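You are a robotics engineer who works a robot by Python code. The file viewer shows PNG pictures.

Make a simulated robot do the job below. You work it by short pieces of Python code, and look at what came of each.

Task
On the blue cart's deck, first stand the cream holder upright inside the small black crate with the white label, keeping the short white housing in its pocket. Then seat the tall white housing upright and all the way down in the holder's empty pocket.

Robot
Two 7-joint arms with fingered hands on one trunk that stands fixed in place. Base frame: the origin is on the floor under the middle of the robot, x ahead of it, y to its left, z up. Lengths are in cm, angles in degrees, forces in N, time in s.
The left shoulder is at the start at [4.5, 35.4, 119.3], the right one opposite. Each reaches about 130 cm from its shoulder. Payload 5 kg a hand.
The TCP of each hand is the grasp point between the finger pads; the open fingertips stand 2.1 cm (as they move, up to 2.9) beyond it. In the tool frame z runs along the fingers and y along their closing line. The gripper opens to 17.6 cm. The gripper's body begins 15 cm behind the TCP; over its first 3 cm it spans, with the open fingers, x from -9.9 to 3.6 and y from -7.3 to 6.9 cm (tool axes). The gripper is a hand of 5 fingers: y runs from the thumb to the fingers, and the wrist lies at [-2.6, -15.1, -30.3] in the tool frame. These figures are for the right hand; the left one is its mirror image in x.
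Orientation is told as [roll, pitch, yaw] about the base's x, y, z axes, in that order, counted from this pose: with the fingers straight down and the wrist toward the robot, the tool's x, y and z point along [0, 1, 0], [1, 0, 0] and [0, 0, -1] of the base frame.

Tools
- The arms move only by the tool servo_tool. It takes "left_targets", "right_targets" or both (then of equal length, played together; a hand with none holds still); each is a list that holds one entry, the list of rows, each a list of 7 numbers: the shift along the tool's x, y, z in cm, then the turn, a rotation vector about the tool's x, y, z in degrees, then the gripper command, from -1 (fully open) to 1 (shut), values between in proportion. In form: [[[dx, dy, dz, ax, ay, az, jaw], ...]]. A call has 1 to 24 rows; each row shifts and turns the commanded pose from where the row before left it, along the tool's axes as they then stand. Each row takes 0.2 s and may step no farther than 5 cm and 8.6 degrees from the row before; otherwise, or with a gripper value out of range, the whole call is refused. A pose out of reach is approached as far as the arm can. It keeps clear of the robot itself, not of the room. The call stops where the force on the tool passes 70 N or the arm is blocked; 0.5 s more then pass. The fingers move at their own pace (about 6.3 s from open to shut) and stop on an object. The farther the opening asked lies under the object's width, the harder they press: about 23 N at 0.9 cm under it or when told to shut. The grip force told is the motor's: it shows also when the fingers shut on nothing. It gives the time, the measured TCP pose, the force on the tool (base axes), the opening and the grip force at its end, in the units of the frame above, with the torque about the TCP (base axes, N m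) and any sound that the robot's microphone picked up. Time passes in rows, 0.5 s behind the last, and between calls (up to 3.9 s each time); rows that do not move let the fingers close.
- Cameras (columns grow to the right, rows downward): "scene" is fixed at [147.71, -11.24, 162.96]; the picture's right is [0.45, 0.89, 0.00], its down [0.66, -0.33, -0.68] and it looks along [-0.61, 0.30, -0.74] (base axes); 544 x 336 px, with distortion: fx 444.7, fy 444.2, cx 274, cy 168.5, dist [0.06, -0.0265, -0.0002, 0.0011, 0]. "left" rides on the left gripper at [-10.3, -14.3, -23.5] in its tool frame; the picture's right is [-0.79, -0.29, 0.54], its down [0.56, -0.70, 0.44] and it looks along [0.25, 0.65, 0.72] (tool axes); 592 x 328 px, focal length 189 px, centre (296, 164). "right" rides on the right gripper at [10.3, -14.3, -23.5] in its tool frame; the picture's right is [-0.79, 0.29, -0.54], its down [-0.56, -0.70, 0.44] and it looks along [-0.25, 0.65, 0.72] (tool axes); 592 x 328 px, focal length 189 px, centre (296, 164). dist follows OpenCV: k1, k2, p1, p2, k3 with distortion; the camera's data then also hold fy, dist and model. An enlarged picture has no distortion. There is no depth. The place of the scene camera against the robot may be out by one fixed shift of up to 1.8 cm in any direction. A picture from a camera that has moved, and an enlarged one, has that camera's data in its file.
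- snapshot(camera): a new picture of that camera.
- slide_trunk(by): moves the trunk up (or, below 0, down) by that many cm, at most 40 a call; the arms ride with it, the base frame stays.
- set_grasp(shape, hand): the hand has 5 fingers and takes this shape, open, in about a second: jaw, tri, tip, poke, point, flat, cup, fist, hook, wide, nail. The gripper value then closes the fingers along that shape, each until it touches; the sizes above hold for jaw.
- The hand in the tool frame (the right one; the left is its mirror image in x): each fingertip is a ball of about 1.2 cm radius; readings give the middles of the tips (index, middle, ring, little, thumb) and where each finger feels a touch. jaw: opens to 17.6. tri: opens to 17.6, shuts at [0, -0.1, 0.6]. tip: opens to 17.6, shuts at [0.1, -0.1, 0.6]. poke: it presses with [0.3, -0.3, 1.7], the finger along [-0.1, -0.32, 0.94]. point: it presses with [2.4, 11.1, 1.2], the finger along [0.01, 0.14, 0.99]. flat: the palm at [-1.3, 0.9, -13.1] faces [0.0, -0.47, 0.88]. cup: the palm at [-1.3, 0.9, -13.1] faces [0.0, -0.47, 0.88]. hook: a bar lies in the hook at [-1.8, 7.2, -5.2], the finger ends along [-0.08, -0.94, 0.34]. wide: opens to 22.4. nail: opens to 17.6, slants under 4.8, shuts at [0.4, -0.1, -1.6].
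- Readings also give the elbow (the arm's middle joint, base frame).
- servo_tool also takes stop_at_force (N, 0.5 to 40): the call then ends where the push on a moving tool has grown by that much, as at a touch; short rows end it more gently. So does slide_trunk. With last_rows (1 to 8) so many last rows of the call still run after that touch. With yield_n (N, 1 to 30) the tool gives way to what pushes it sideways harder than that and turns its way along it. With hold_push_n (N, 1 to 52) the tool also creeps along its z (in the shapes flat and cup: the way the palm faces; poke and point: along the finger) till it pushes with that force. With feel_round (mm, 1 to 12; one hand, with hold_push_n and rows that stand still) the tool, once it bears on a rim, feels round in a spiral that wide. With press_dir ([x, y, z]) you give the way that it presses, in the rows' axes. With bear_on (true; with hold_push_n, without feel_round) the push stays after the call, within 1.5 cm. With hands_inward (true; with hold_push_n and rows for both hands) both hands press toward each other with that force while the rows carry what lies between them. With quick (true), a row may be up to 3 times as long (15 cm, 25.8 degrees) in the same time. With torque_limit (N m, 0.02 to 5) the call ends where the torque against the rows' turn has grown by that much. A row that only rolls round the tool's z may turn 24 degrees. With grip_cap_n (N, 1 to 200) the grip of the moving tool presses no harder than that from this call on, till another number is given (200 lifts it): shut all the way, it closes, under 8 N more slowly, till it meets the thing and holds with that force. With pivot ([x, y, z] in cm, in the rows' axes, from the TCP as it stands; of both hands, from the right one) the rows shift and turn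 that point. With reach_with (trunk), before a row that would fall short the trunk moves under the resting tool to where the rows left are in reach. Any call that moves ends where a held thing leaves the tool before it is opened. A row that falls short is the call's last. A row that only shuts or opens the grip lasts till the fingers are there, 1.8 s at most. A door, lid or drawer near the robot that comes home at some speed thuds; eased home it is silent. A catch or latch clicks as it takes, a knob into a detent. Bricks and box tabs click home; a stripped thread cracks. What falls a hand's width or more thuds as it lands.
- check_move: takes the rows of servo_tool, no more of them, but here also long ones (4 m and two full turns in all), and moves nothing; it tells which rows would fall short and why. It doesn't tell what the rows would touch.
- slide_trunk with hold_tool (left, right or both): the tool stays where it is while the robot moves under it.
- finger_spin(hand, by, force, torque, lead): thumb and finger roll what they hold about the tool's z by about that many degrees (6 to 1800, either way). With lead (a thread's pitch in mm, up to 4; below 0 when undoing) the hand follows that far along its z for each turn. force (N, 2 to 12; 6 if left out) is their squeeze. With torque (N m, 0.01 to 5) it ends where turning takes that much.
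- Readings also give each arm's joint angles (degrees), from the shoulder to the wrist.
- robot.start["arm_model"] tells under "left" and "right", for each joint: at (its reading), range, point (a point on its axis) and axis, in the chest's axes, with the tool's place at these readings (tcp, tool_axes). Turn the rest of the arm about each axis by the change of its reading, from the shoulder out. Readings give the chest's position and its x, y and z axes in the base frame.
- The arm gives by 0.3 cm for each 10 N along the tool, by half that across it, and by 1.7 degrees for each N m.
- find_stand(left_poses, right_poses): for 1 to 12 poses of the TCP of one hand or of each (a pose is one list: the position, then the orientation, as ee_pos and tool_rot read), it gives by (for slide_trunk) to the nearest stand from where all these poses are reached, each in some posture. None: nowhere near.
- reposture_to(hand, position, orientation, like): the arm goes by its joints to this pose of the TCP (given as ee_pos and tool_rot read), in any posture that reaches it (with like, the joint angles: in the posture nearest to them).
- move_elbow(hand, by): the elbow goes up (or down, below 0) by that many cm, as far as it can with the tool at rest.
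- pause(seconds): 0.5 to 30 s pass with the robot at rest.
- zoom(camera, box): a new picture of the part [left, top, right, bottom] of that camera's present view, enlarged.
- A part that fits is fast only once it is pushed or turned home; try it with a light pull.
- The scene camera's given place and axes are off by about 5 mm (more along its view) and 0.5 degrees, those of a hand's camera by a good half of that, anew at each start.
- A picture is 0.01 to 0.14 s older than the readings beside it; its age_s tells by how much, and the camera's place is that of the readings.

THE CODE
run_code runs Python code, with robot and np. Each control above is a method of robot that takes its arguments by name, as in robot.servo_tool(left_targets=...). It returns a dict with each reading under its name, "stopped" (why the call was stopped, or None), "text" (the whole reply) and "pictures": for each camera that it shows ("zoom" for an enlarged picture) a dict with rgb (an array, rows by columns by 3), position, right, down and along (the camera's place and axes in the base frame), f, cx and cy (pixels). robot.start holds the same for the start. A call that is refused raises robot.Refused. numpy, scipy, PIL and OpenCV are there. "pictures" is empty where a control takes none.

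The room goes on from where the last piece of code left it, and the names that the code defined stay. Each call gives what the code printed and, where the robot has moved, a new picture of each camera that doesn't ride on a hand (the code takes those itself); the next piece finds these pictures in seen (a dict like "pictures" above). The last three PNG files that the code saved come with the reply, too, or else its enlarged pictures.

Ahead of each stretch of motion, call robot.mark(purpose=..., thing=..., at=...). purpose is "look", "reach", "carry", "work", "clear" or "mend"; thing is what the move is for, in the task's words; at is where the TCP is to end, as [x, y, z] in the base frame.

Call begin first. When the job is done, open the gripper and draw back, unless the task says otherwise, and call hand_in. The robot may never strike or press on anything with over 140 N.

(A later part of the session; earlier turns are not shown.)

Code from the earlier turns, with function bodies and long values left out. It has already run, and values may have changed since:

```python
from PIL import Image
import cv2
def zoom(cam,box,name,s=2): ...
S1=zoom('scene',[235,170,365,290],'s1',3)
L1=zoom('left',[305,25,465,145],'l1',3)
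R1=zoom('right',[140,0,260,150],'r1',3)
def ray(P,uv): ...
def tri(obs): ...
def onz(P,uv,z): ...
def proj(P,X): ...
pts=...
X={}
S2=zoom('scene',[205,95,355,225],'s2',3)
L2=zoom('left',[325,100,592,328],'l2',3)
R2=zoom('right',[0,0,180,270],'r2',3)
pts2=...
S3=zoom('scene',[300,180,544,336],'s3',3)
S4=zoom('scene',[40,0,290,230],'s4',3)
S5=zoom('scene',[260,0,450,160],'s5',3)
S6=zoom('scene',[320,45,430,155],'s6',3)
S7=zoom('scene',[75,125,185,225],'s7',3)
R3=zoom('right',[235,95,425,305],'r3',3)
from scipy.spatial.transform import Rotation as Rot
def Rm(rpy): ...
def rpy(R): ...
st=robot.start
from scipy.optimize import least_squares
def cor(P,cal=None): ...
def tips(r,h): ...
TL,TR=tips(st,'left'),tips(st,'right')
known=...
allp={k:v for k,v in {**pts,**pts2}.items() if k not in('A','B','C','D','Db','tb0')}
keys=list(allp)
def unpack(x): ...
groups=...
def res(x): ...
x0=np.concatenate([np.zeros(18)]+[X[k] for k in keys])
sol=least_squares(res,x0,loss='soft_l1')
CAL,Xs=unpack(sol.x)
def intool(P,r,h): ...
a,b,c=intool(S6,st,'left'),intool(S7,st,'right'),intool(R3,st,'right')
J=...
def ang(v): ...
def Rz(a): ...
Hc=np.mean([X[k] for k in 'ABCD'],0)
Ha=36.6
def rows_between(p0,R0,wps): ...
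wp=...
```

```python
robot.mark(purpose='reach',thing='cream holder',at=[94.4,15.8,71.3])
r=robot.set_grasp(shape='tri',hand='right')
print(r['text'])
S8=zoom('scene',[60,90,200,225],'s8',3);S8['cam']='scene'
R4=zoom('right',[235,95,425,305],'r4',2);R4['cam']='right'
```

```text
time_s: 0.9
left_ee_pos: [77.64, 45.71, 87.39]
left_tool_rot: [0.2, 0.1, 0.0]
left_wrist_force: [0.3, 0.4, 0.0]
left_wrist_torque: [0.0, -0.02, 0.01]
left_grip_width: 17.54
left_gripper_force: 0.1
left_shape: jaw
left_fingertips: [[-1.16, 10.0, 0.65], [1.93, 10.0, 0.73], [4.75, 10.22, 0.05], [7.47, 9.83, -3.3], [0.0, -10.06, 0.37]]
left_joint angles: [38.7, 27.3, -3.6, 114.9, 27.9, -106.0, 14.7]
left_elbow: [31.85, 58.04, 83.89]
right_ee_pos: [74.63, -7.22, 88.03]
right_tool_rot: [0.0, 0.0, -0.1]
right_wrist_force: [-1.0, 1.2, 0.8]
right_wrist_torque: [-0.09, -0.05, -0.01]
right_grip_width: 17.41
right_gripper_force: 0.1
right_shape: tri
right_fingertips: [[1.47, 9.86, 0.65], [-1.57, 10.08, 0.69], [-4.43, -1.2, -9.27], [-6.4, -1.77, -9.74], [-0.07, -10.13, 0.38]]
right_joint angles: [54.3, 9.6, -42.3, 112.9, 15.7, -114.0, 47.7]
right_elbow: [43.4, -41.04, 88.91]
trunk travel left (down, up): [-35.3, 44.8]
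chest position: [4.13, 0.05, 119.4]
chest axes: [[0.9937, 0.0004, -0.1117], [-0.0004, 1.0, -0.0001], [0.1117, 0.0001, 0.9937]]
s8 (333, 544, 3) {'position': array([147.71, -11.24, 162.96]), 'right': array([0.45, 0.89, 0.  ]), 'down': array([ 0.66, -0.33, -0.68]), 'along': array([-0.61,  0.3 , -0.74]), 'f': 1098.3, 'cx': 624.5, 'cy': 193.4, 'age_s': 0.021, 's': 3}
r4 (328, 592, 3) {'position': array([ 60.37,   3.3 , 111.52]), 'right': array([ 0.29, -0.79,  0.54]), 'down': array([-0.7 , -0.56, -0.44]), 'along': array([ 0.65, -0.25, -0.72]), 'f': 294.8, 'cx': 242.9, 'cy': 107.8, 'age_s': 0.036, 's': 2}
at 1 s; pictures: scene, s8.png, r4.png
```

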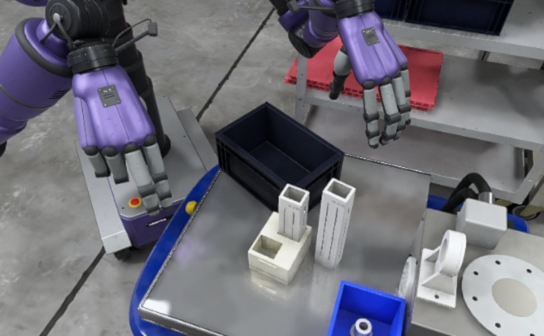

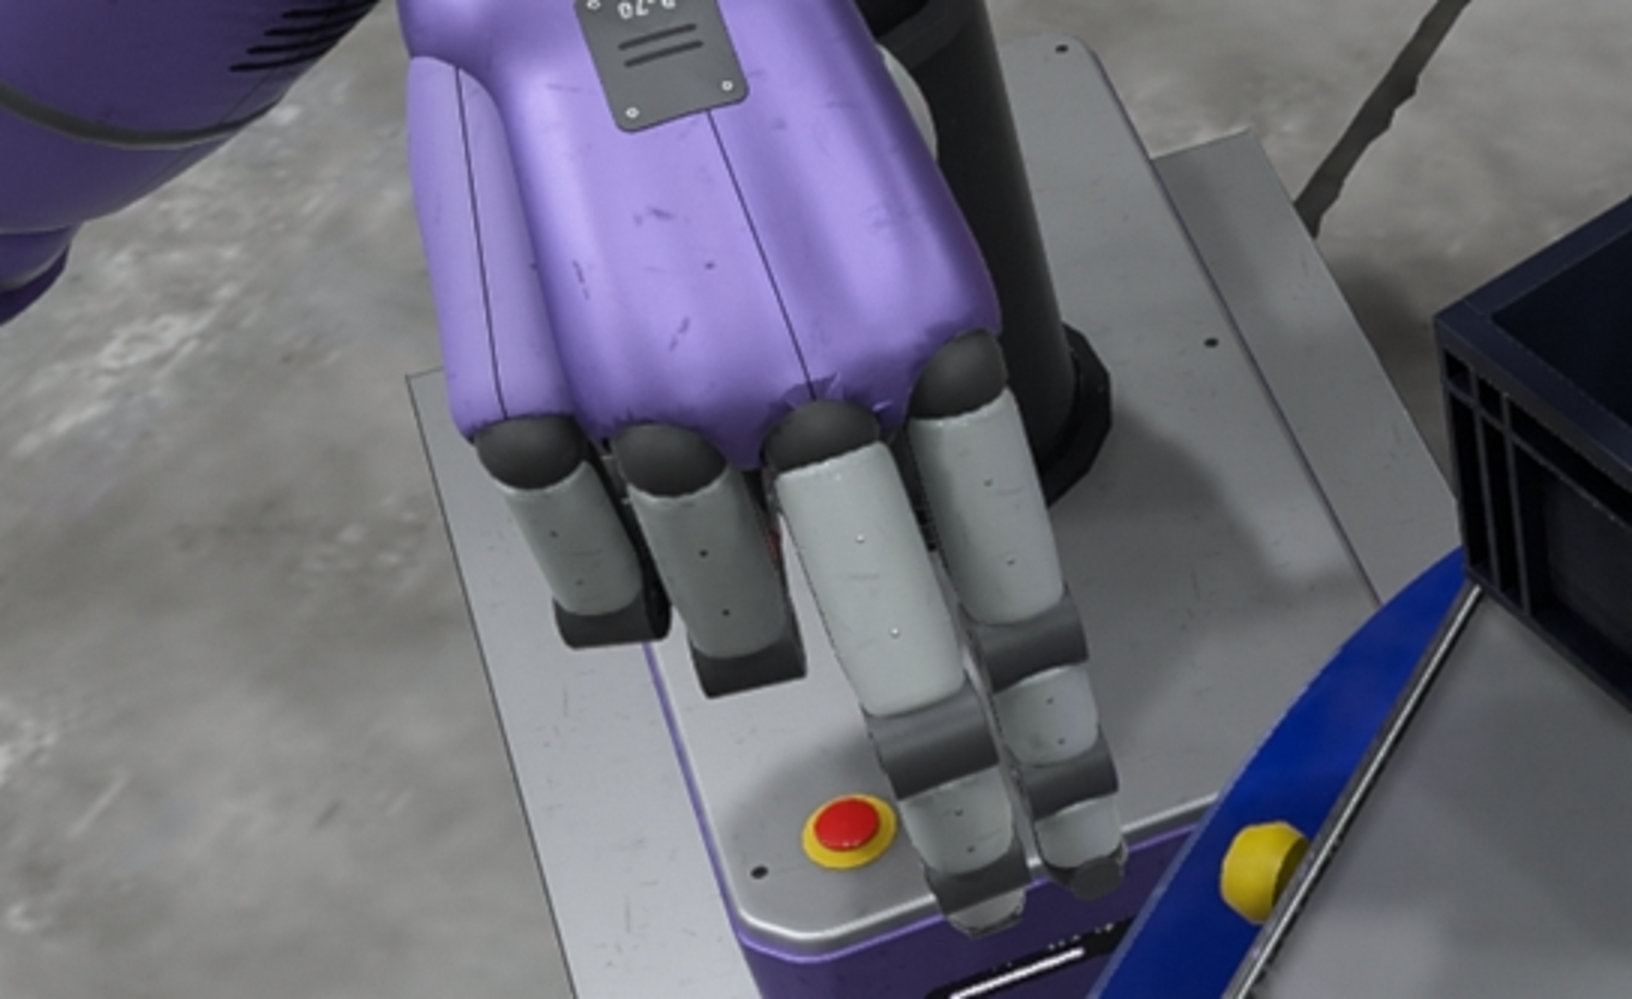

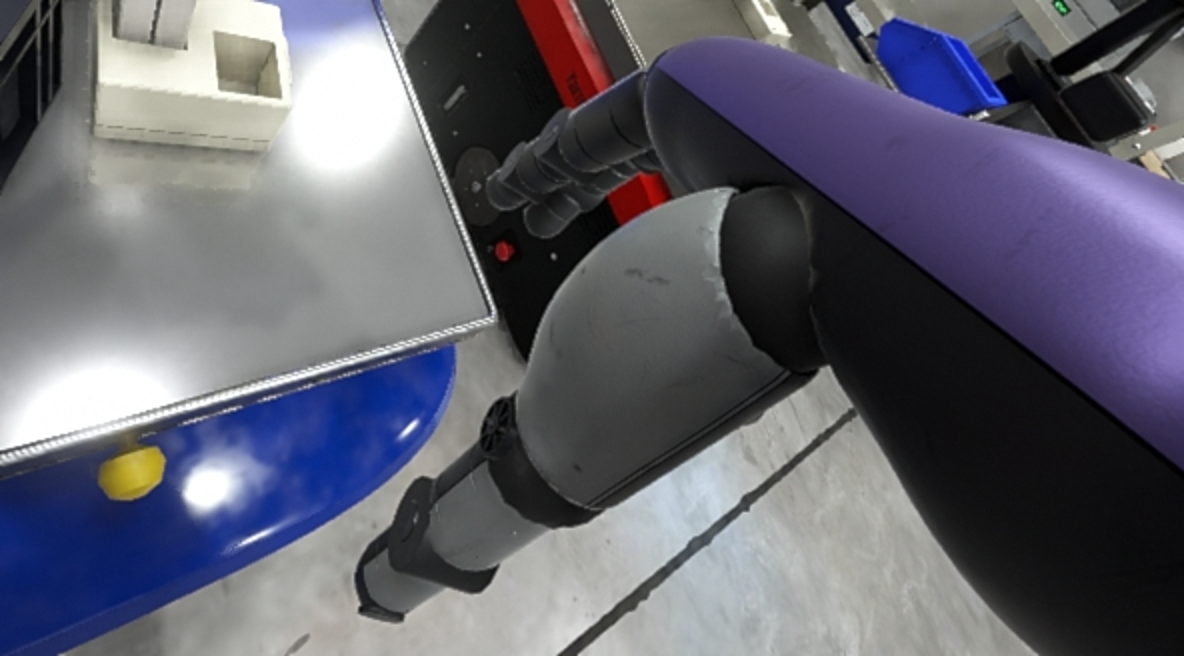

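```python
b=intool(S8,r,'right')
def ray_sphere(P,uv,c,L):
    o,d=ray(P,uv);t=(c-o)@d;h=L*L-np.linalg.norm(o+t*d-c)**2
    return [o+(t+s*np.sqrt(max(h,0)))*d for s in(-1,1)]
rM=np.array([-5.38,5.28,-14.15]);lM=np.array([-8.47,3.76,-14.51])
print('ring PIP',ray_sphere(b,(742,645),rM,7.7))
print('little PIP',ray_sphere(b,(607,600),lM,6.3))
print(proj(b,rM),proj(b,lM))
print('idx PIP',ray_sphere(b,(1025,632),np.array([2.04,5.42,-13.96]),7.9))
```

```text
ring PIP [array([ -5.14,  12.96, -14.63]), array([-5.33,  4.79, -6.47])]
little PIP [array([ -7.76,  10.02, -14.6 ]), array([-8.19,  3.33, -8.23])]
[668.64 458.46] [529.79 448.2 ]
idx PIP [array([  1.3 ,  13.04, -12.03]), array([ 1.77,  7.64, -6.38])]
at 1 s; pictures: none, as the robot has not moved
```

```python
def box_edges(c,a,u,v,z):
    P=[np.array([c[0],c[1],0])+Rz(a)@np.array([uu,vv,zz]) for zz in z for uu,vv in((u[0],v[0]),(u[1],v[0]),(u[1],v[1]),(u[0],v[1]))]
    E=[(P[i+4*k],P[(i+1)%4+4*k]) for k in range(len(z)) for i in range(4)]
    if len(z)>1:E+=[(P[i],P[i+4]) for i in range(4)]
    return E
def overlay(P,edges,name,dots=()):
    Q=cor(P);s=P['s'];im=np.array(Image.fromarray(P['rgb']).resize((P['rgb'].shape[1]*s,P['rgb'].shape[0]*s),Image.BICUBIC))
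    for a,b in edges:
        if (a-Q['position'])@Q['along']<1 or (b-Q['position'])@Q['along']<1: continue
        cv2.line(im,tuple(int(x*16) for x in proj(Q,a)),tuple(int(x*16) for x in proj(Q,b)),(255,0,0),1,cv2.LINE_AA,4)
    for d,rad in dots:
        cv2.circle(im,tuple(int(x) for x in proj(Q,d)),int(rad*Q['f']*s/((d-Q['position'])@Q['along'])),(0,255,0),1,cv2.LINE_AA)
    Image.fromarray(im).save(name+'.png')
def holder_edges(c,a,zt):
    return box_edges(c,a,(-5.4,5.35),(-6.75,6.75),(zt,zt-7.4))+box_edges(c,a,(-4.72,1.08),(-5.78,-1.0),(zt,))+box_edges(c,a,(-1.25,4.12),(1.25,5.6),(zt+13.85,zt))
Cc=np.array([70.57,27.55]);Ca=18.05
crate=box_edges(Cc,Ca,(-14.8,14.8),(-9.8,9.8),(79.5,64.95))+box_edges(Cc,Ca,(-13.3,13.3),(-8.3,8.3),(79.5,65.35))
Tc=np.mean([X[k] for k in('ta','tb','tc','td')],0);Ta=31.5
tall=box_edges(Tc,Ta,(-2.68,2.68),(-2.18,2.18),(91.8,64.95))
E=holder_edges(Hc,Ha,72.35)+crate+tall
overlay(S1,E,'o1');overlay(L1,E,'o2');overlay(R1,E,'o3')
```

```text
at 1 s; pictures: o1.png, o2.png, o3.png
```

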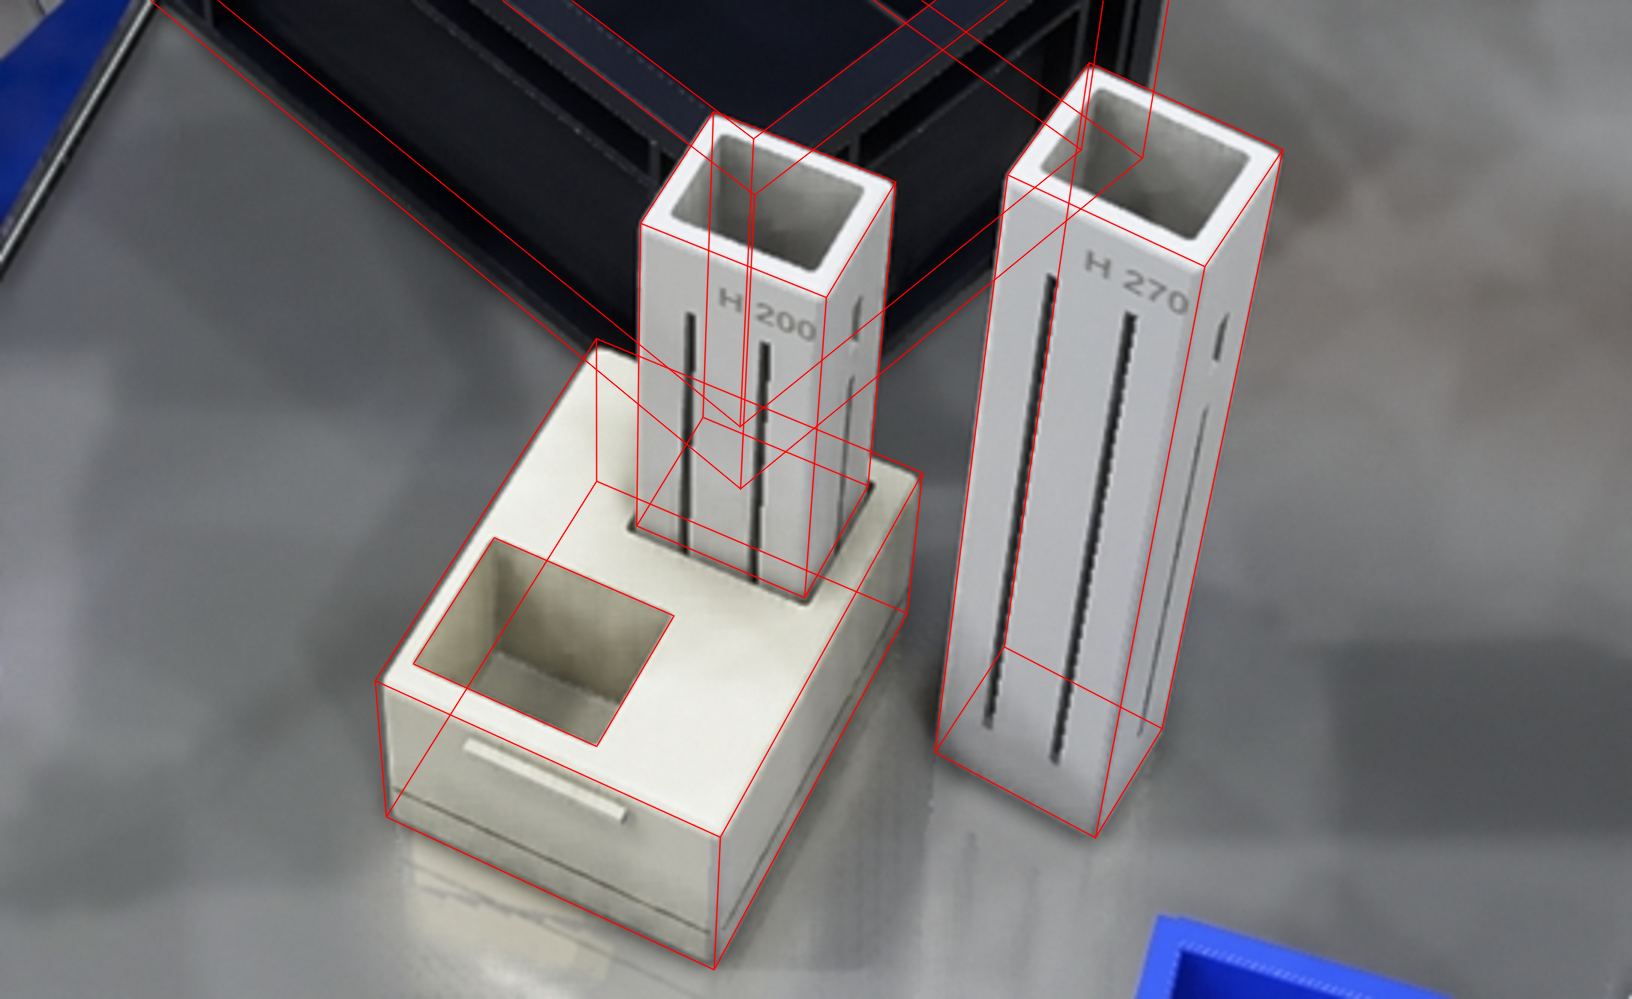

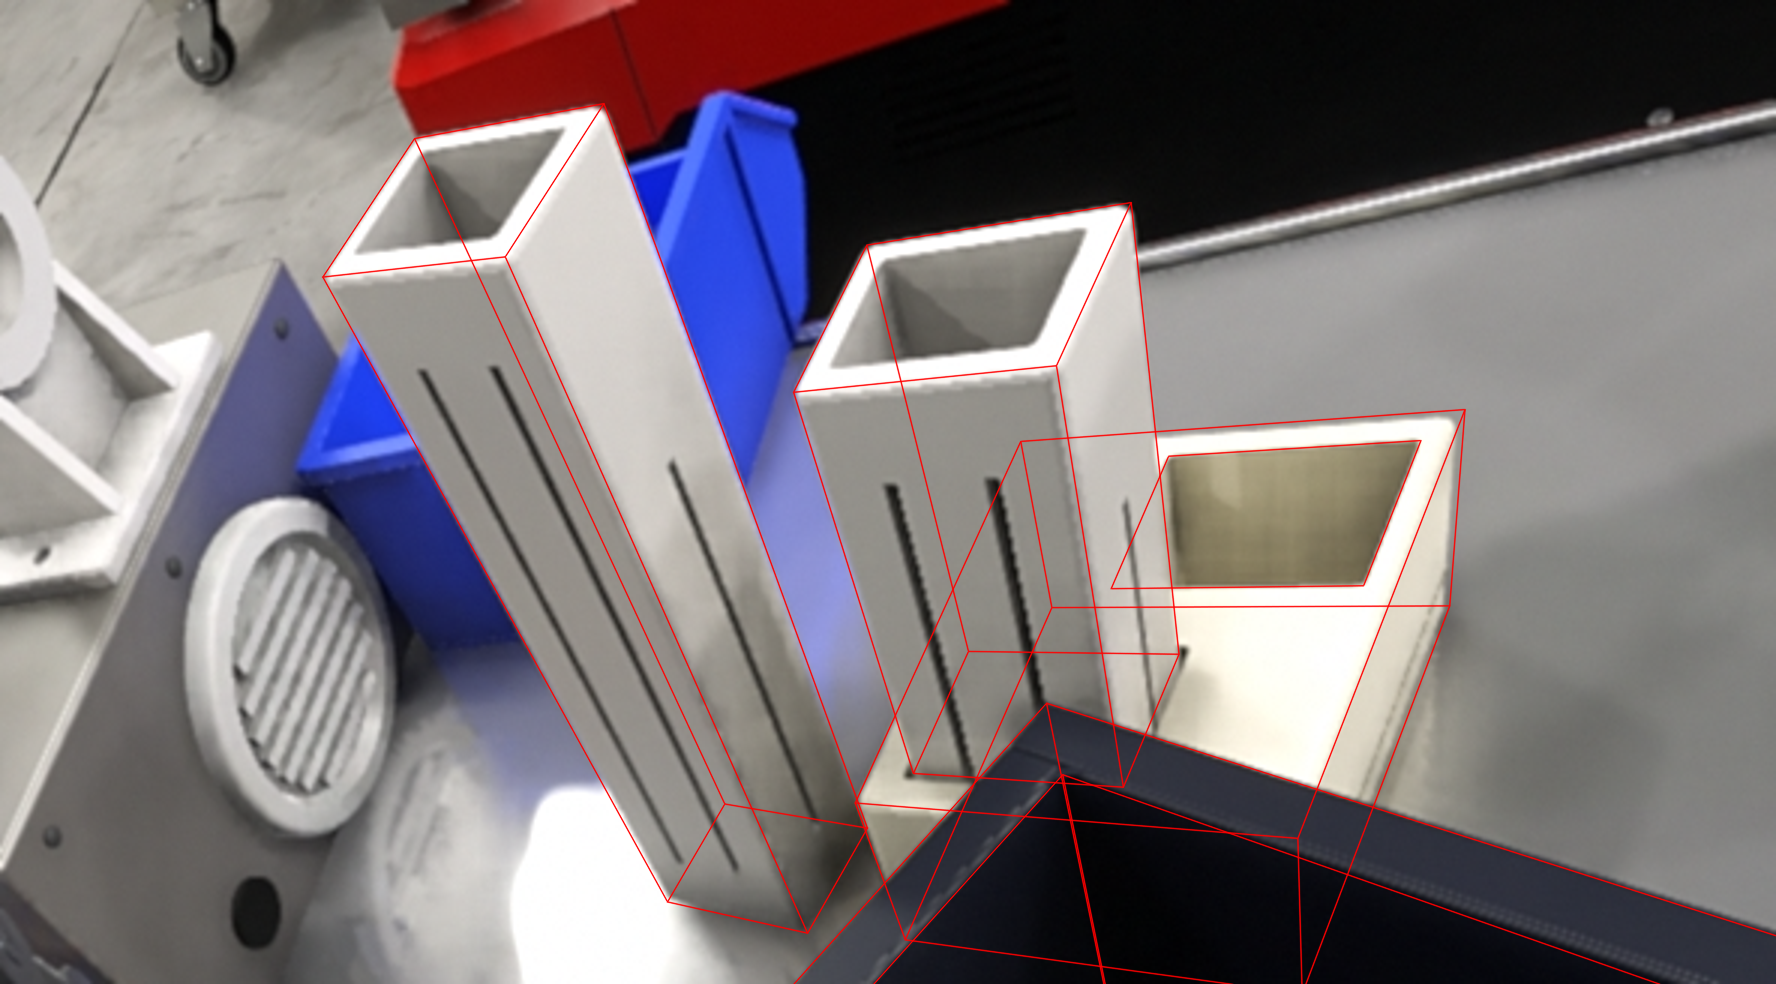

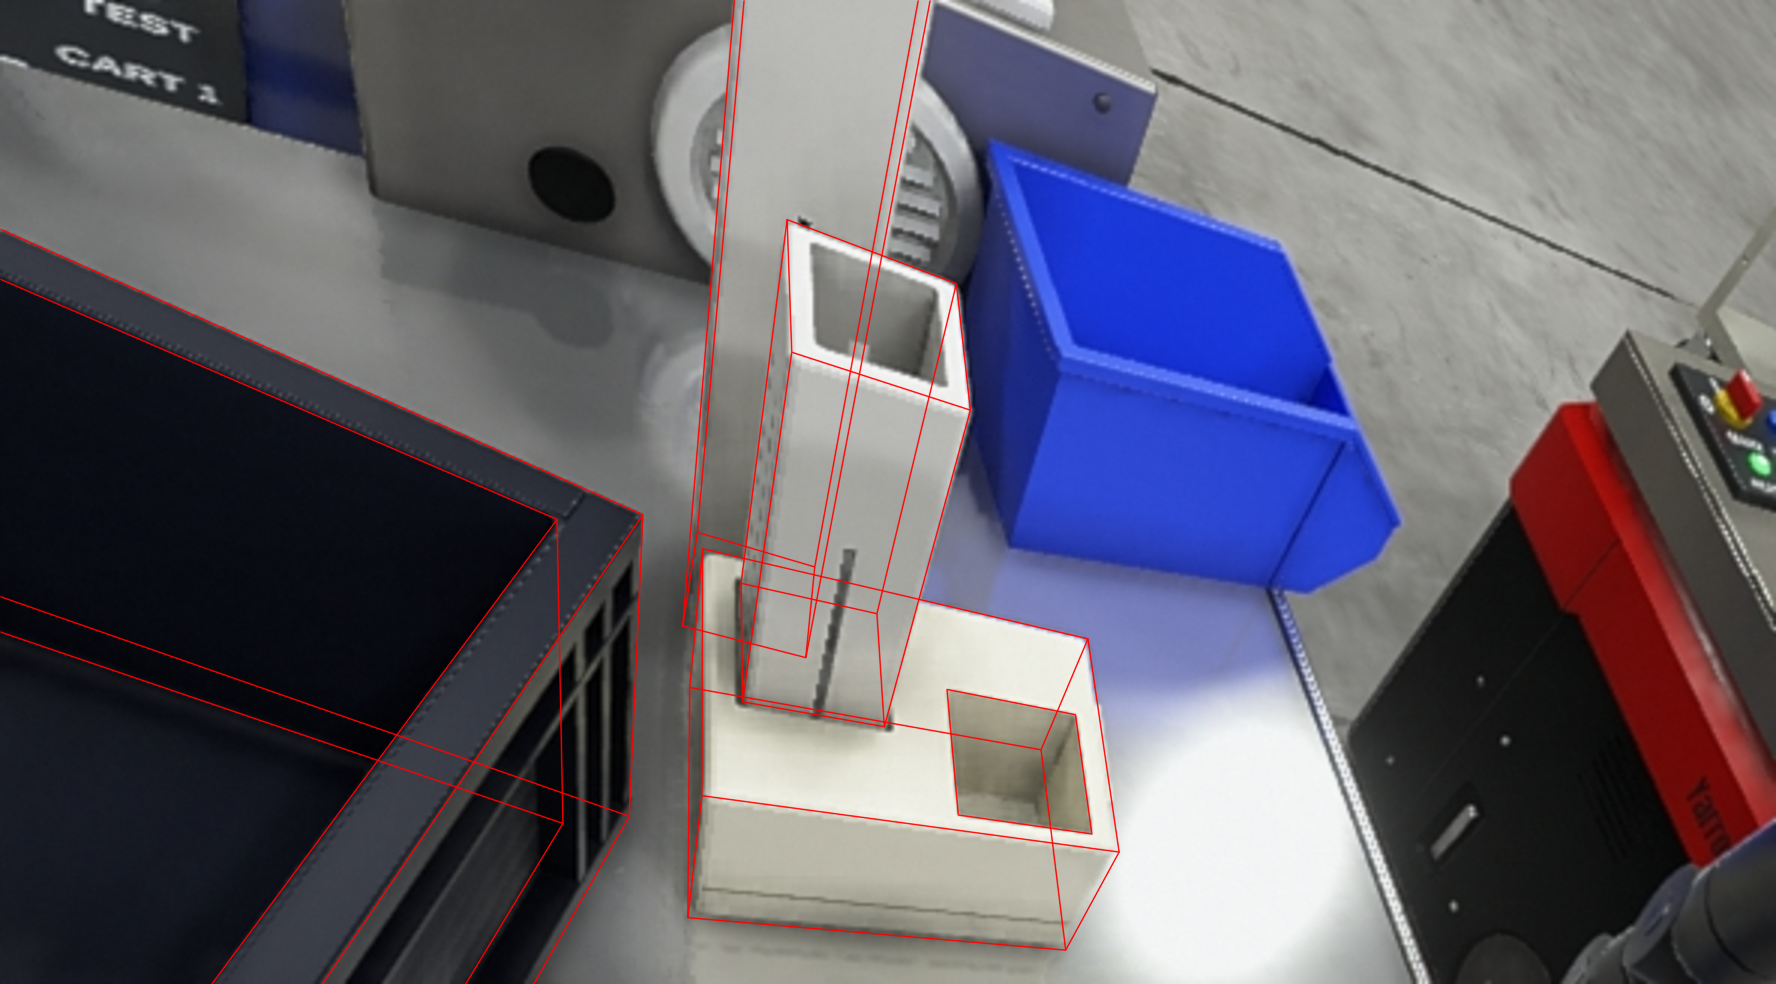

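```python
from scipy.optimize import brentq
def chain(base,tip,L,sgn,k=0.9):
    base,tip=np.array(base,float),np.array(tip,float);d=tip-base;D=np.linalg.norm(d);e=d/D
    n=np.array([0,sgn,0.]);n=n-e*(n@e);n/=np.linalg.norm(n)
    def pl(q):
        a=np.cumsum([0,q,k*q]);return np.cumsum(np.array(L)*np.exp(-1j*a))
    q=0 if D>=sum(L) else brentq(lambda q:abs(pl(q)[-1])-D,0,2)
    z=pl(q);z=z*np.exp(-1j*np.angle(z[-1]))
    return [base]+[base+e*w.real+n*w.imag for w in z[:2]]+[tip]
def hand_spheres(T):  # left hand, tool frame
    out={}
    spec={'index':([-2.04,5.42,-13.96],(7.9,4.4,3.0),1,(1.55,1.45,1.3,1.2)),'middle':([1.75,6.14,-13.9],(8.3,5.2,3.05),1,(1.6,1.55,1.35,1.2)),
          'ring':([5.38,5.28,-14.15],(7.7,5.3,3.15),1,(1.55,1.5,1.3,1.2)),'little':([8.47,3.76,-14.5],(6.3,3.7,2.85),1,(1.5,1.35,1.2,1.1)),
          'thumb':([-1.77,-5.08,-17.2],(8.8,6.0,3.6),-1,(2.4,2.1,1.6,1.25))}
    for i,(n,(b,L,s,rad)) in enumerate(spec.items()):
        c=chain(b,T[i],L,s)
        for j in range(3):
            out[n+str(j)]=np.array([[*(c[j]+(c[j+1]-c[j])*t),rad[j]+(rad[j+1]-rad[j])*t] for t in np.linspace(0,1,8)])
    pp=[]
    for t in np.linspace(0,1,14):
        for s in np.linspace(0,1,12):
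            a=np.array([-1.7,5.0,-14.2])*(1-s)+np.array([8.2,4.0,-14.7])*s;b=np.array([-1.2,-7.2,-20.7])*(1-s)+np.array([7.2,-7.2,-20.7])*s
            pp.append([*(a+(b-a)*t),1.9])
    out['palm']=np.array(pp)
    out['cuff']=np.array([[2.6+4.6*np.cos(a),-15.1+0.6*d+4.6*np.sin(a)*0.8,-30.3+0.8*d-4.6*np.sin(a)*0.6,0.4] for d in np.linspace(0,11.5,12) for a in np.linspace(0,6.28,30)])
    out['cam']=np.array([[-10.3,-14.3,-23.5,2.]])
    return out
def sdbox(Pw,c,a,u,v,z):
    q=(Pw-np.array([c[0],c[1],0]))@Rz(a);lo=np.array([u[0],v[0],min(z)]);hi=np.array([u[1],v[1],max(z)])
    d=np.maximum(lo-q,q-hi);return np.linalg.norm(np.maximum(d,0),axis=1)+np.minimum(d.max(1),0)
def crate_boxes(): return [(Cc,Ca,u,v,(65,79.5)) for u,v in(((-14.8,14.8),(-9.8,-8.3)),((-14.8,14.8),(8.3,9.8)),((-14.8,-13.3),(-9.8,9.8)),((13.3,14.8),(-9.8,9.8)))]
OB={'crate':crate_boxes(),'holder':[(Hc,Ha,(-5.3,5.3),(-6.72,6.7),(65,72.35))],'ledge':[(Hc,Ha,(-2.4,2.6),(-7.2,-6.7),(71.3,71.8))],'short':[(Hc,Ha,(-1.25,4.12),(1.25,5.6),(72,86.2))],'tall':[(Tc,Ta,(-2.68,2.68),(-2.18,2.18),(65,91.8))]}
def clear(p,R,T,OB):
    H=hand_spheres(T);res={}
    for o,bs in OB.items():
        l=sorted((round(float(min((sdbox(S[:,:3]@R.T+p,*b)-S[:,3]).min() for b in bs)),2),n) for n,S in H.items())
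        res[o]=l[:4]
    return res
def tips_at(w):
    h=w/2+1.2
    return np.array([[-1.1,h,0.95],[1.9,h,1.0],[4.8,h+0.1,0.35],[7.5,h,-2.6],[0,-h-0.1,0.65]])
def grip_pose(T,ut,vt,zt,psi,pitch,roll):
    R=Rm([roll,pitch,Ha-90+psi]);th=np.array([Hc[0],Hc[1],0])+Rz(Ha)@np.array([ut,vt,zt])
    return th-R@T[4],R
def inH(P): return (P-np.array([Hc[0],Hc[1],72.35]))@Rz(Ha)
for w in(14.7,13.5):
  for ut,psi,pitch,roll in((-3.7,4,8,0),(-3.7,6,6,0),(-3.7,6,8,3),(-3.7,6,4,3)):
    T=tips_at(w);p,R=grip_pose(T,ut,8.1 if w>14 else 7.95,70.75,psi,pitch,roll)
    print(w,ut,psi,pitch,roll,p,'tips',inH(T@R.T+p).round(1).tolist())
    for o,l in clear(p,R,T,OB).items(): print('   ',o,l)
```

```text
14.7 -3.7 4 8 0 [91.61 14.39 70.19] tips [[-3.6, -8.9, -4.3], [-0.6, -8.7, -4.3], [2.3, -8.7, -3.7], [5.0, -8.8, -0.8], [-3.7, 8.1, -1.6]]
    crate [(-0.01, 'thumb2'), (0.29, 'thumb1'), (1.64, 'thumb0'), (10.11, 'cuff')]
    holder [(-0.3, 'thumb2'), (0.5, 'thumb1'), (0.7, 'little2'), (0.78, 'ring2')]
    ledge [(1.02, 'index1'), (1.05, 'index2'), (1.44, 'ring2'), (1.75, 'little2')]
    short [(0.81, 'palm'), (1.13, 'thumb0'), (1.13, 'thumb1'), (1.76, 'thumb2')]
    tall [(2.09, 'palm'), (4.19, 'cuff'), (7.15, 'little0'), (8.89, 'little1')]
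14.7 -3.7 6 6 0 [91.84 14.58 70.49] tips [[-3.0, -9.0, -3.7], [-0.0, -8.7, -3.7], [2.9, -8.5, -3.1], [5.6, -8.5, -0.2], [-3.7, 8.1, -1.6]]
    crate [(-0.01, 'thumb2'), (0.18, 'thumb1'), (1.36, 'thumb0'), (10.08, 'cuff')]
    holder [(-0.24, 'thumb2'), (0.54, 'little2'), (0.56, 'thumb1'), (0.62, 'ring2')]
    ledge [(0.71, 'index1'), (0.71, 'index2'), (1.0, 'ring2'), (1.56, 'middle2')]
    short [(0.59, 'palm'), (1.1, 'thumb0'), (1.11, 'thumb1'), (1.82, 'thumb2')]
    tall [(1.76, 'palm'), (4.27, 'cuff'), (6.26, 'little0'), (8.2, 'little1')]
14.7 -3.7 6 8 3 [91.81 14.57 70.19] tips [[-3.0, -8.9, -4.3], [-0.0, -8.6, -4.2], [2.9, -8.5, -3.5], [5.4, -8.6, -0.4], [-3.7, 8.1, -1.6]]
    crate [(-0.01, 'thumb2'), (0.37, 'thumb1'), (1.82, 'thumb0'), (10.21, 'cuff')]
    holder [(-0.32, 'thumb2'), (0.47, 'thumb1'), (0.58, 'little2'), (0.59, 'ring2')]
    ledge [(0.79, 'index1'), (0.82, 'index2'), (1.18, 'ring2'), (1.72, 'ring1')]
    short [(0.98, 'palm'), (1.53, 'thumb1'), (1.54, 'thumb0'), (1.89, 'thumb2')]
    tall [(2.88, 'palm'), (5.26, 'cuff'), (7.06, 'little0'), (8.67, 'little1')]
14.7 -3.7 6 4 3 [91.82 14.55 70.79] tips [[-3.0, -9.1, -3.2], [-0.0, -8.7, -3.0], [2.9, -8.6, -2.3], [5.4, -8.5, 0.8], [-3.7, 8.1, -1.6]]
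    crate [(-0.01, 'thumb2'), (0.15, 'thumb1'), (1.26, 'thumb0'), (10.12, 'cuff')]
    holder [(-0.19, 'thumb2'), (0.6, 'thumb1'), (0.68, 'ring2'), (0.82, 'little2')]
    ledge [(0.61, 'ring2'), (0.74, 'index2'), (0.78, 'index1'), (1.2, 'middle2')]
    short [(0.83, 'palm'), (1.68, 'thumb0'), (1.68, 'thumb1'), (2.05, 'thumb2')]
    tall [(2.7, 'palm'), (5.58, 'cuff'), (6.16, 'little0'), (8.14, 'little1')]
13.5 -3.7 4 8 0 [91.31 14.72 70.27] tips [[-3.7, -7.9, -4.1], [-0.7, -7.7, -4.2], [2.2, -7.7, -3.5], [4.9, -7.8, -0.6], [-3.7, 7.9, -1.6]]
    crate [(0.09, 'thumb1'), (0.09, 'thumb2'), (1.19, 'thumb0'), (10.19, 'cuff')]
    holder [(-0.26, 'ring2'), (-0.25, 'middle2'), (-0.24, 'thumb2'), (-0.04, 'little2')]
    ledge [(0.59, 'ring2'), (0.65, 'index1'), (0.65, 'index2'), (1.03, 'ring1')]
    short [(0.6, 'palm'), (1.22, 'thumb0'), (1.25, 'thumb1'), (1.92, 'thumb2')]
    tall [(2.06, 'palm'), (4.28, 'cuff'), (6.74, 'little0'), (9.13, 'little1')]
13.5 -3.7 6 6 0 [91.53 14.9  70.55] tips [[-3.1, -8.0, -3.6], [-0.2, -7.6, -3.6], [2.8, -7.5, -3.0], [5.5, -7.4, -0.0], [-3.7, 7.9, -1.6]]
    crate [(-0.02, 'thumb1'), (-0.02, 'thumb2'), (0.91, 'thumb0'), (10.14, 'cuff')]
    holder [(-0.42, 'ring2'), (-0.37, 'little2'), (-0.28, 'middle2'), (-0.19, 'thumb2')]
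    ledge [(0.13, 'ring2'), (0.19, 'index2'), (0.24, 'index1'), (0.75, 'middle2')]
    short [(0.35, 'palm'), (1.2, 'thumb0'), (1.3, 'thumb1'), (1.99, 'thumb2')]
    tall [(1.74, 'palm'), (4.38, 'cuff'), (5.85, 'little0'), (8.43, 'little1')]
13.5 -3.7 6 8 3 [91.49 14.88 70.27] tips [[-3.1, -7.9, -4.2], [-0.1, -7.6, -4.1], [2.7, -7.5, -3.3], [5.3, -7.5, -0.2], [-3.7, 7.9, -1.6]]
    crate [(0.13, 'thumb2'), (0.17, 'thumb1'), (1.38, 'thumb0'), (10.29, 'cuff')]
    holder [(-0.44, 'ring2'), (-0.35, 'middle2'), (-0.27, 'little2'), (-0.26, 'thumb2')]
    ledge [(0.33, 'ring2'), (0.36, 'index1'), (0.36, 'index2'), (0.87, 'ring1')]
    short [(0.82, 'palm'), (1.66, 'thumb0'), (1.66, 'thumb1'), (2.04, 'thumb2')]
    tall [(2.82, 'palm'), (5.37, 'cuff'), (6.66, 'little0'), (8.92, 'little1')]
13.5 -3.7 6 4 3 [91.5  14.87 70.84] tips [[-3.1, -8.0, -3.1], [-0.1, -7.7, -3.0], [2.7, -7.6, -2.2], [5.3, -7.4, 0.9], [-3.7, 7.9, -1.6]]
    crate [(-0.06, 'thumb1'), (-0.06, 'thumb2'), (0.81, 'thumb0'), (10.17, 'cuff')]
    holder [(-0.36, 'ring2'), (-0.21, 'middle2'), (-0.15, 'thumb2'), (0.05, 'little2')]
    ledge [(-0.29, 'ring2'), (0.16, 'index2'), (0.36, 'index1'), (0.36, 'middle2')]
    short [(0.61, 'palm'), (1.85, 'thumb0'), (1.89, 'thumb1'), (2.17, 'thumb2')]
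    tall [(2.67, 'palm'), (5.69, 'cuff'), (5.78, 'little0'), (8.37, 'little1')]
at 1 s; pictures: none, as the robot has not moved
```

```python
from scipy.interpolate import CubicSpline, PchipInterpolator
cur=r
def pose(h,rr=None):
    rr=rr or cur
    return np.array(rr[h+'_ee_pos'],float),Rm(rr[h+'_tool_rot'])
def jaw(w): return float(np.clip(1-2*w/17.6,-1,1))
def path(p0,R0,j0,wps,n,ease=True):
    K=[np.r_[p0,rpy(R0),j0]]+[np.r_[p,rpy(R),j] for p,R,j in wps];K=np.array(K)
    d=np.r_[0,np.cumsum(np.maximum(np.hypot(np.linalg.norm(np.diff(K[:,:3],axis=0),axis=1),0.3*np.linalg.norm(np.diff(K[:,3:6],axis=0),axis=1)),1e-3))]
    f=PchipInterpolator(d/d[-1],K)
    t=(np.arange(n)+0.5)/n
    v=np.minimum(1,np.minimum(t,1-t)/0.22+0.08) if ease else np.ones(n)
    s=np.cumsum(v)/v.sum()
    return [(k[:3],Rm(k[3:6]),float(np.clip(k[6],-1,1))) for k in f(np.clip(s,0,1))]
def go(h,W,**kw):
    global cur
    p,R=pose(h);rows=rows_between(p,R,W)
    cur=robot.servo_tool(**{h+'_targets':[rows]},**kw)
    print('stopped:',cur['stopped'])
    print('\n'.join(l for l in cur['text'].split('\n') if not l.startswith('right' if h=='left' else 'left') and not l.startswith('chest axes')))
    return cur
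def scan(W,OB,Tf=None):
    m={}
    for i,(p,R,j) in enumerate(W):
        for o,l in clear(p,R,Tf if Tf is not None else tips_at((1-j)*8.8),OB).items():
            if o not in m or l[0][0]<m[o][0]: m[o]=(*l[0],i)
    return m
def chk(h,W):
    p,R=pose(h);rows=np.array(rows_between(p,R,W))
    print('max step',np.linalg.norm(rows[:,:3],axis=1).max(),np.linalg.norm(rows[:,3:6],axis=1).max())
    print(robot.check_move(**{h+'_targets':[rows.tolist()]})['text'])
print('deck corner',inH(onz(cor(R2),(1090,720),65.3)),inH(onz(cor(R2),(945,330),65.3)))
print('bin',inH(onz(cor(R1),(1012,545),65)),inH(onz(cor(R1),(1272,585),65)),inH(tri([(cor(R1),(1060,352)),(cor(S3),(312,643))])[0]))
T=tips_at(15.6)
pa,Ra=grip_pose(T,-1.2,-3.2,71.0,6,-10,3)
pb,Rb=grip_pose(T,-1.2,-7.9,71.0,6,-10,3)
print(pa,rpy(Ra),pb)
for o,l in clear(pa,Ra,T,OB).items(): print('   ',o,l)
p0,R0_=pose('left')
ph=pa+[0,0,6]
W1=path(p0,R0_,-1,[(np.array([82,34,96.5]),Rm([1,-4,-18]),-0.95),(np.array([90,18,95]),Rm([2,-8,-38]),-0.85),(ph+[-1,1,9],Ra,jaw(15.6)),(ph,Ra,jaw(15.6))],20)
print(scan(W1,OB));chk('left',W1+[(pa,Ra,-.7),(pb,Rb,-.7)])
# the grip afterwards
Hc_old=Hc.copy();Hc=Hc+Rz(Ha)@np.array([0,-3.5,0])
def mkOB(): return {'crate':crate_boxes(),'holder':[(Hc,Ha,(-5.3,5.3),(-6.72,6.7),(65,72.35))],'ledge':[(Hc,Ha,(-2.4,2.6),(-7.2,-6.7),(71.3,71.8))],'short':[(Hc,Ha,(-1.25,4.12),(1.25,5.6),(72,86.2))],'tall':[(Tc,Ta,(-2.68,2.68),(-2.18,2.18),(65,91.8))]}
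OB2=mkOB()
for ut,psi,pitch,roll,zt in((-1.4,0,3,6,70.5),(-1.4,0,4,7,70.6),(-1.8,0,5,5,70.7)):
  for w,vt in((15.6,8.9),(13.5,8.1)):
    T=tips_at(w);p,R=grip_pose(T,ut,vt,zt,psi,pitch,roll)
    print(w,ut,psi,pitch,roll,p,'tips',inH(T@R.T+p).round(1).tolist())
    for o,l in clear(p,R,T,OB2).items(): print('   ',o,l[:3])
chk('left',W1+[(p,R,0),(p+[0,0,17],R,0)])
Hc=Hc_old
```

```text
deck corner [-22.58 -26.7   -7.05] [ 19.39 -21.01  -7.05]
bin [17.98 -6.56 -7.35] [ 20.37 -21.02  -7.35] [17.24 -5.76  4.06]
[100.68   6.84  73.22] [  3.  -10.  -47.4] [103.48   3.07  73.22]
    crate [(10.02, 'thumb1'), (10.04, 'thumb0'), (10.16, 'thumb2'), (10.97, 'cuff')]
    holder [(-2.6, 'thumb2'), (0.61, 'thumb1'), (6.04, 'thumb0'), (12.47, 'index1')]
    ledge [(2.16, 'thumb2'), (2.88, 'thumb1'), (7.18, 'thumb0'), (12.26, 'index1')]
    short [(2.73, 'cuff'), (2.79, 'thumb0'), (2.79, 'thumb1'), (2.85, 'thumb2')]
    tall [(2.98, 'palm'), (3.68, 'cuff'), (9.73, 'thumb2'), (9.83, 'thumb1')]
{'crate': (8.88, 'index2', 0), 'holder': (3.4, 'thumb2', 19), 'ledge': (5.02, 'thumb2', 19), 'short': (1.15, 'thumb2', 14), 'tall': (3.99, 'ring2', 8)}
max step 6.000000000000002 4.331623165018893
every row is in reach
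left fingertips at the last pose, as now bent (base frame): [[109.4, -4.9, 74.6], [111.6, -2.9, 74.6], [113.7, -0.9, 75.5], [114.9, 1.5, 78.7], [96.8, 10.4, 71.3]]
15.6 -1.4 0 3 6 [94.81 12.8  70.67] tips [[-2.5, -9.2, -3.2], [0.5, -9.2, -2.9], [3.3, -9.3, -2.0], [5.7, -9.4, 1.2], [-1.4, 8.9, -1.8]]
    crate [(1.93, 'thumb2'), (2.39, 'thumb1'), (3.68, 'thumb0')]
    holder [(0.3, 'thumb2'), (0.48, 'index1'), (0.57, 'index2')]
    ledge [(0.23, 'index1'), (0.23, 'index2'), (1.24, 'ring2')]
    short [(0.22, 'thumb0'), (0.22, 'thumb1'), (0.55, 'palm')]
    tall [(2.68, 'palm'), (4.35, 'cuff'), (8.45, 'thumb2')]
13.5 -1.4 0 3 6 [94.66 13.   70.72] tips [[-2.5, -7.9, -3.1], [0.5, -7.9, -2.8], [3.3, -8.0, -1.9], [5.7, -8.1, 1.3], [-1.4, 8.1, -1.8]]
    crate [(2.35, 'thumb1'), (2.35, 'thumb2'), (3.09, 'thumb0')]
    holder [(-0.06, 'index2'), (-0.05, 'middle2'), (0.03, 'thumb2')]
    ledge [(-0.28, 'index2'), (-0.09, 'index1'), (0.14, 'ring2')]
    short [(0.45, 'palm'), (0.51, 'thumb0'), (0.6, 'thumb1')]
    tall [(2.63, 'palm'), (4.38, 'cuff'), (8.37, 'thumb2')]
15.6 -1.4 0 4 7 [94.8  12.79 70.61] tips [[-2.5, -9.1, -3.4], [0.5, -9.1, -3.1], [3.3, -9.3, -2.1], [5.6, -9.4, 1.1], [-1.4, 8.9, -1.8]]
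    crate [(1.93, 'thumb2'), (2.47, 'thumb1'), (3.88, 'thumb0')]
    holder [(0.29, 'thumb2'), (0.48, 'index1'), (0.6, 'index2')]
    ledge [(0.24, 'index1'), (0.24, 'index2'), (1.29, 'ring2')]
    short [(0.3, 'thumb0'), (0.3, 'thumb1'), (0.72, 'palm')]
    tall [(3.14, 'palm'), (4.73, 'cuff'), (8.45, 'thumb2')]
13.5 -1.4 0 4 7 [94.66 12.99 70.68] tips [[-2.5, -7.8, -3.3], [0.5, -7.9, -3.0], [3.3, -8.0, -2.0], [5.6, -8.1, 1.3], [-1.4, 8.1, -1.8]]
    crate [(2.42, 'thumb1'), (2.42, 'thumb2'), (3.29, 'thumb0')]
    holder [(-0.09, 'index2'), (-0.07, 'middle2'), (0.01, 'thumb2')]
    ledge [(-0.24, 'index2'), (-0.1, 'index1'), (0.18, 'ring2')]
    short [(0.59, 'thumb0'), (0.63, 'palm'), (0.63, 'thumb1')]
    tall [(3.08, 'palm'), (4.76, 'cuff'), (8.37, 'thumb2')]
15.6 -1.8 0 5 5 [94.5  12.57 70.55] tips [[-2.9, -9.1, -3.6], [0.1, -9.1, -3.4], [3.0, -9.3, -2.5], [5.4, -9.5, 0.6], [-1.8, 8.9, -1.6]]
    crate [(1.98, 'thumb2'), (2.6, 'thumb1'), (4.07, 'thumb0')]
    holder [(0.29, 'thumb2'), (0.5, 'index1'), (0.62, 'index2')]
    ledge [(0.41, 'index1'), (0.41, 'index2'), (1.34, 'ring2')]
    short [(0.32, 'thumb0'), (0.32, 'thumb1'), (0.77, 'palm')]
    tall [(2.83, 'palm'), (4.32, 'cuff'), (8.84, 'thumb2')]
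13.5 -1.8 0 5 5 [94.35 12.77 70.64] tips [[-2.9, -7.8, -3.4], [0.1, -7.8, -3.2], [3.0, -8.0, -2.3], [5.4, -8.2, 0.8], [-1.8, 8.1, -1.6]]
    crate [(2.56, 'thumb1'), (2.56, 'thumb2'), (3.49, 'thumb0')]
    holder [(-0.12, 'index2'), (-0.1, 'middle2'), (0.0, 'thumb2')]
    ledge [(-0.02, 'index2'), (0.1, 'index1'), (0.21, 'ring2')]
    short [(0.55, 'thumb0'), (0.6, 'thumb1'), (0.74, 'palm')]
    tall [(2.79, 'palm'), (4.35, 'cuff'), (8.77, 'thumb2')]
max step 17.000000000000004 16.239388615755345
every row is in reach
left fingertips at the last pose, as now bent (base frame): [[99.4, 4.3, 86.3], [101.8, 6.1, 86.5], [104.1, 7.6, 87.4], [106.1, 9.0, 90.8], [88.3, 21.0, 88.3]]
at 1 s; pictures: scene
```

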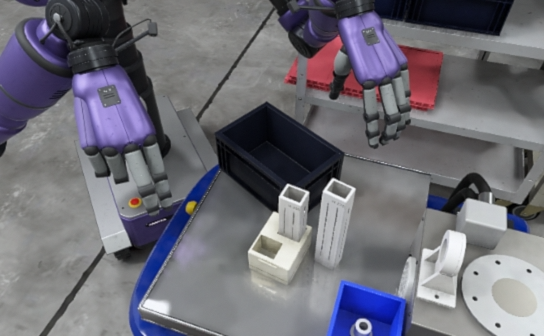

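```python
W1=path(p0,R0_,-1,[(np.array([81.5,33,96]),Rm([1,-4,-18]),-0.95),(np.array([89,16,95.5]),Rm([2,-8,-38]),-0.85),(ph+[-1.2,-0.6,10],Ra,jaw(15.6)),(ph,Ra,jaw(15.6))],20)
print(scan(W1,OB))
robot.mark(purpose='reach',thing='cream holder',at=[float(x) for x in pa])
r1=go('left',W1)
def snap(cam,name,s=3):
    P=robot.snapshot(camera=cam)['pictures'][cam];P['s']=s;P['cam']=cam
    Image.fromarray(P['rgb']).resize((P['rgb'].shape[1]*s,P['rgb'].shape[0]*s),Image.BICUBIC).save(name+'.png');return P
def zm(cam,box,name,s=3):
    P=robot.zoom(camera=cam,box=[int(x) for x in box])['pictures']['zoom'];P['s']=s;P['cam']=cam
    Image.fromarray(P['rgb']).resize((P['rgb'].shape[1]*s,P['rgb'].shape[0]*s),Image.BICUBIC).save(name+'.png');return P
def tipdots(h='left'): return [(t,rad) for t,rad in zip(tips(cur,h),(1.2,1.2,1.2,1.1,1.4))]
print(inH(tips(cur,'left')))
La=snap('left','a1');overlay(La,E,'a1',tipdots())
Ra_=zm('right',[150,10,300,150],'a2');overlay(Ra_,E,'a2',tipdots())
```

```text
{'crate': (8.82, 'index2', 0), 'holder': (3.4, 'thumb2', 19), 'ledge': (5.02, 'thumb2', 19), 'short': (2.79, 'thumb0', 19), 'tall': (4.0, 'ring2', 7)}
stopped: None
time_s: 6.2
left_ee_pos: [100.59, 6.85, 79.53]
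left_tool_rot: [2.9, -10.0, -47.5]
left_wrist_force: [-0.1, -0.5, -0.5]
left_wrist_torque: [-0.01, 0.02, 0.0]
left_grip_width: 16.01
left_gripper_force: 0.1
left_shape: jaw
left_fingertips: [[-1.02, 8.76, 0.91], [1.91, 9.04, 0.66], [4.83, 9.04, -0.06], [7.43, 8.93, -2.79], [-0.04, -9.2, 0.45]]
left_joint angles: [60.6, 9.4, -33.5, 68.4, 46.8, -66.0, -19.9]
left_elbow: [46.76, 41.48, 93.29]
left joints allow a turn about the tool's z of: [40.0, -100.0]
trunk travel left (down, up): [-35.3, 44.8]
chest position: [4.16, 0.04, 119.4]
[[ -0.44 -20.79   7.76]
 [  2.48 -20.7    8.2 ]
 [  5.33 -20.25   9.05]
 [  7.71 -19.4   11.84]
 [ -1.32  -3.01   5.14]]
at 6 s; pictures: scene, a1.png, a2.png
```

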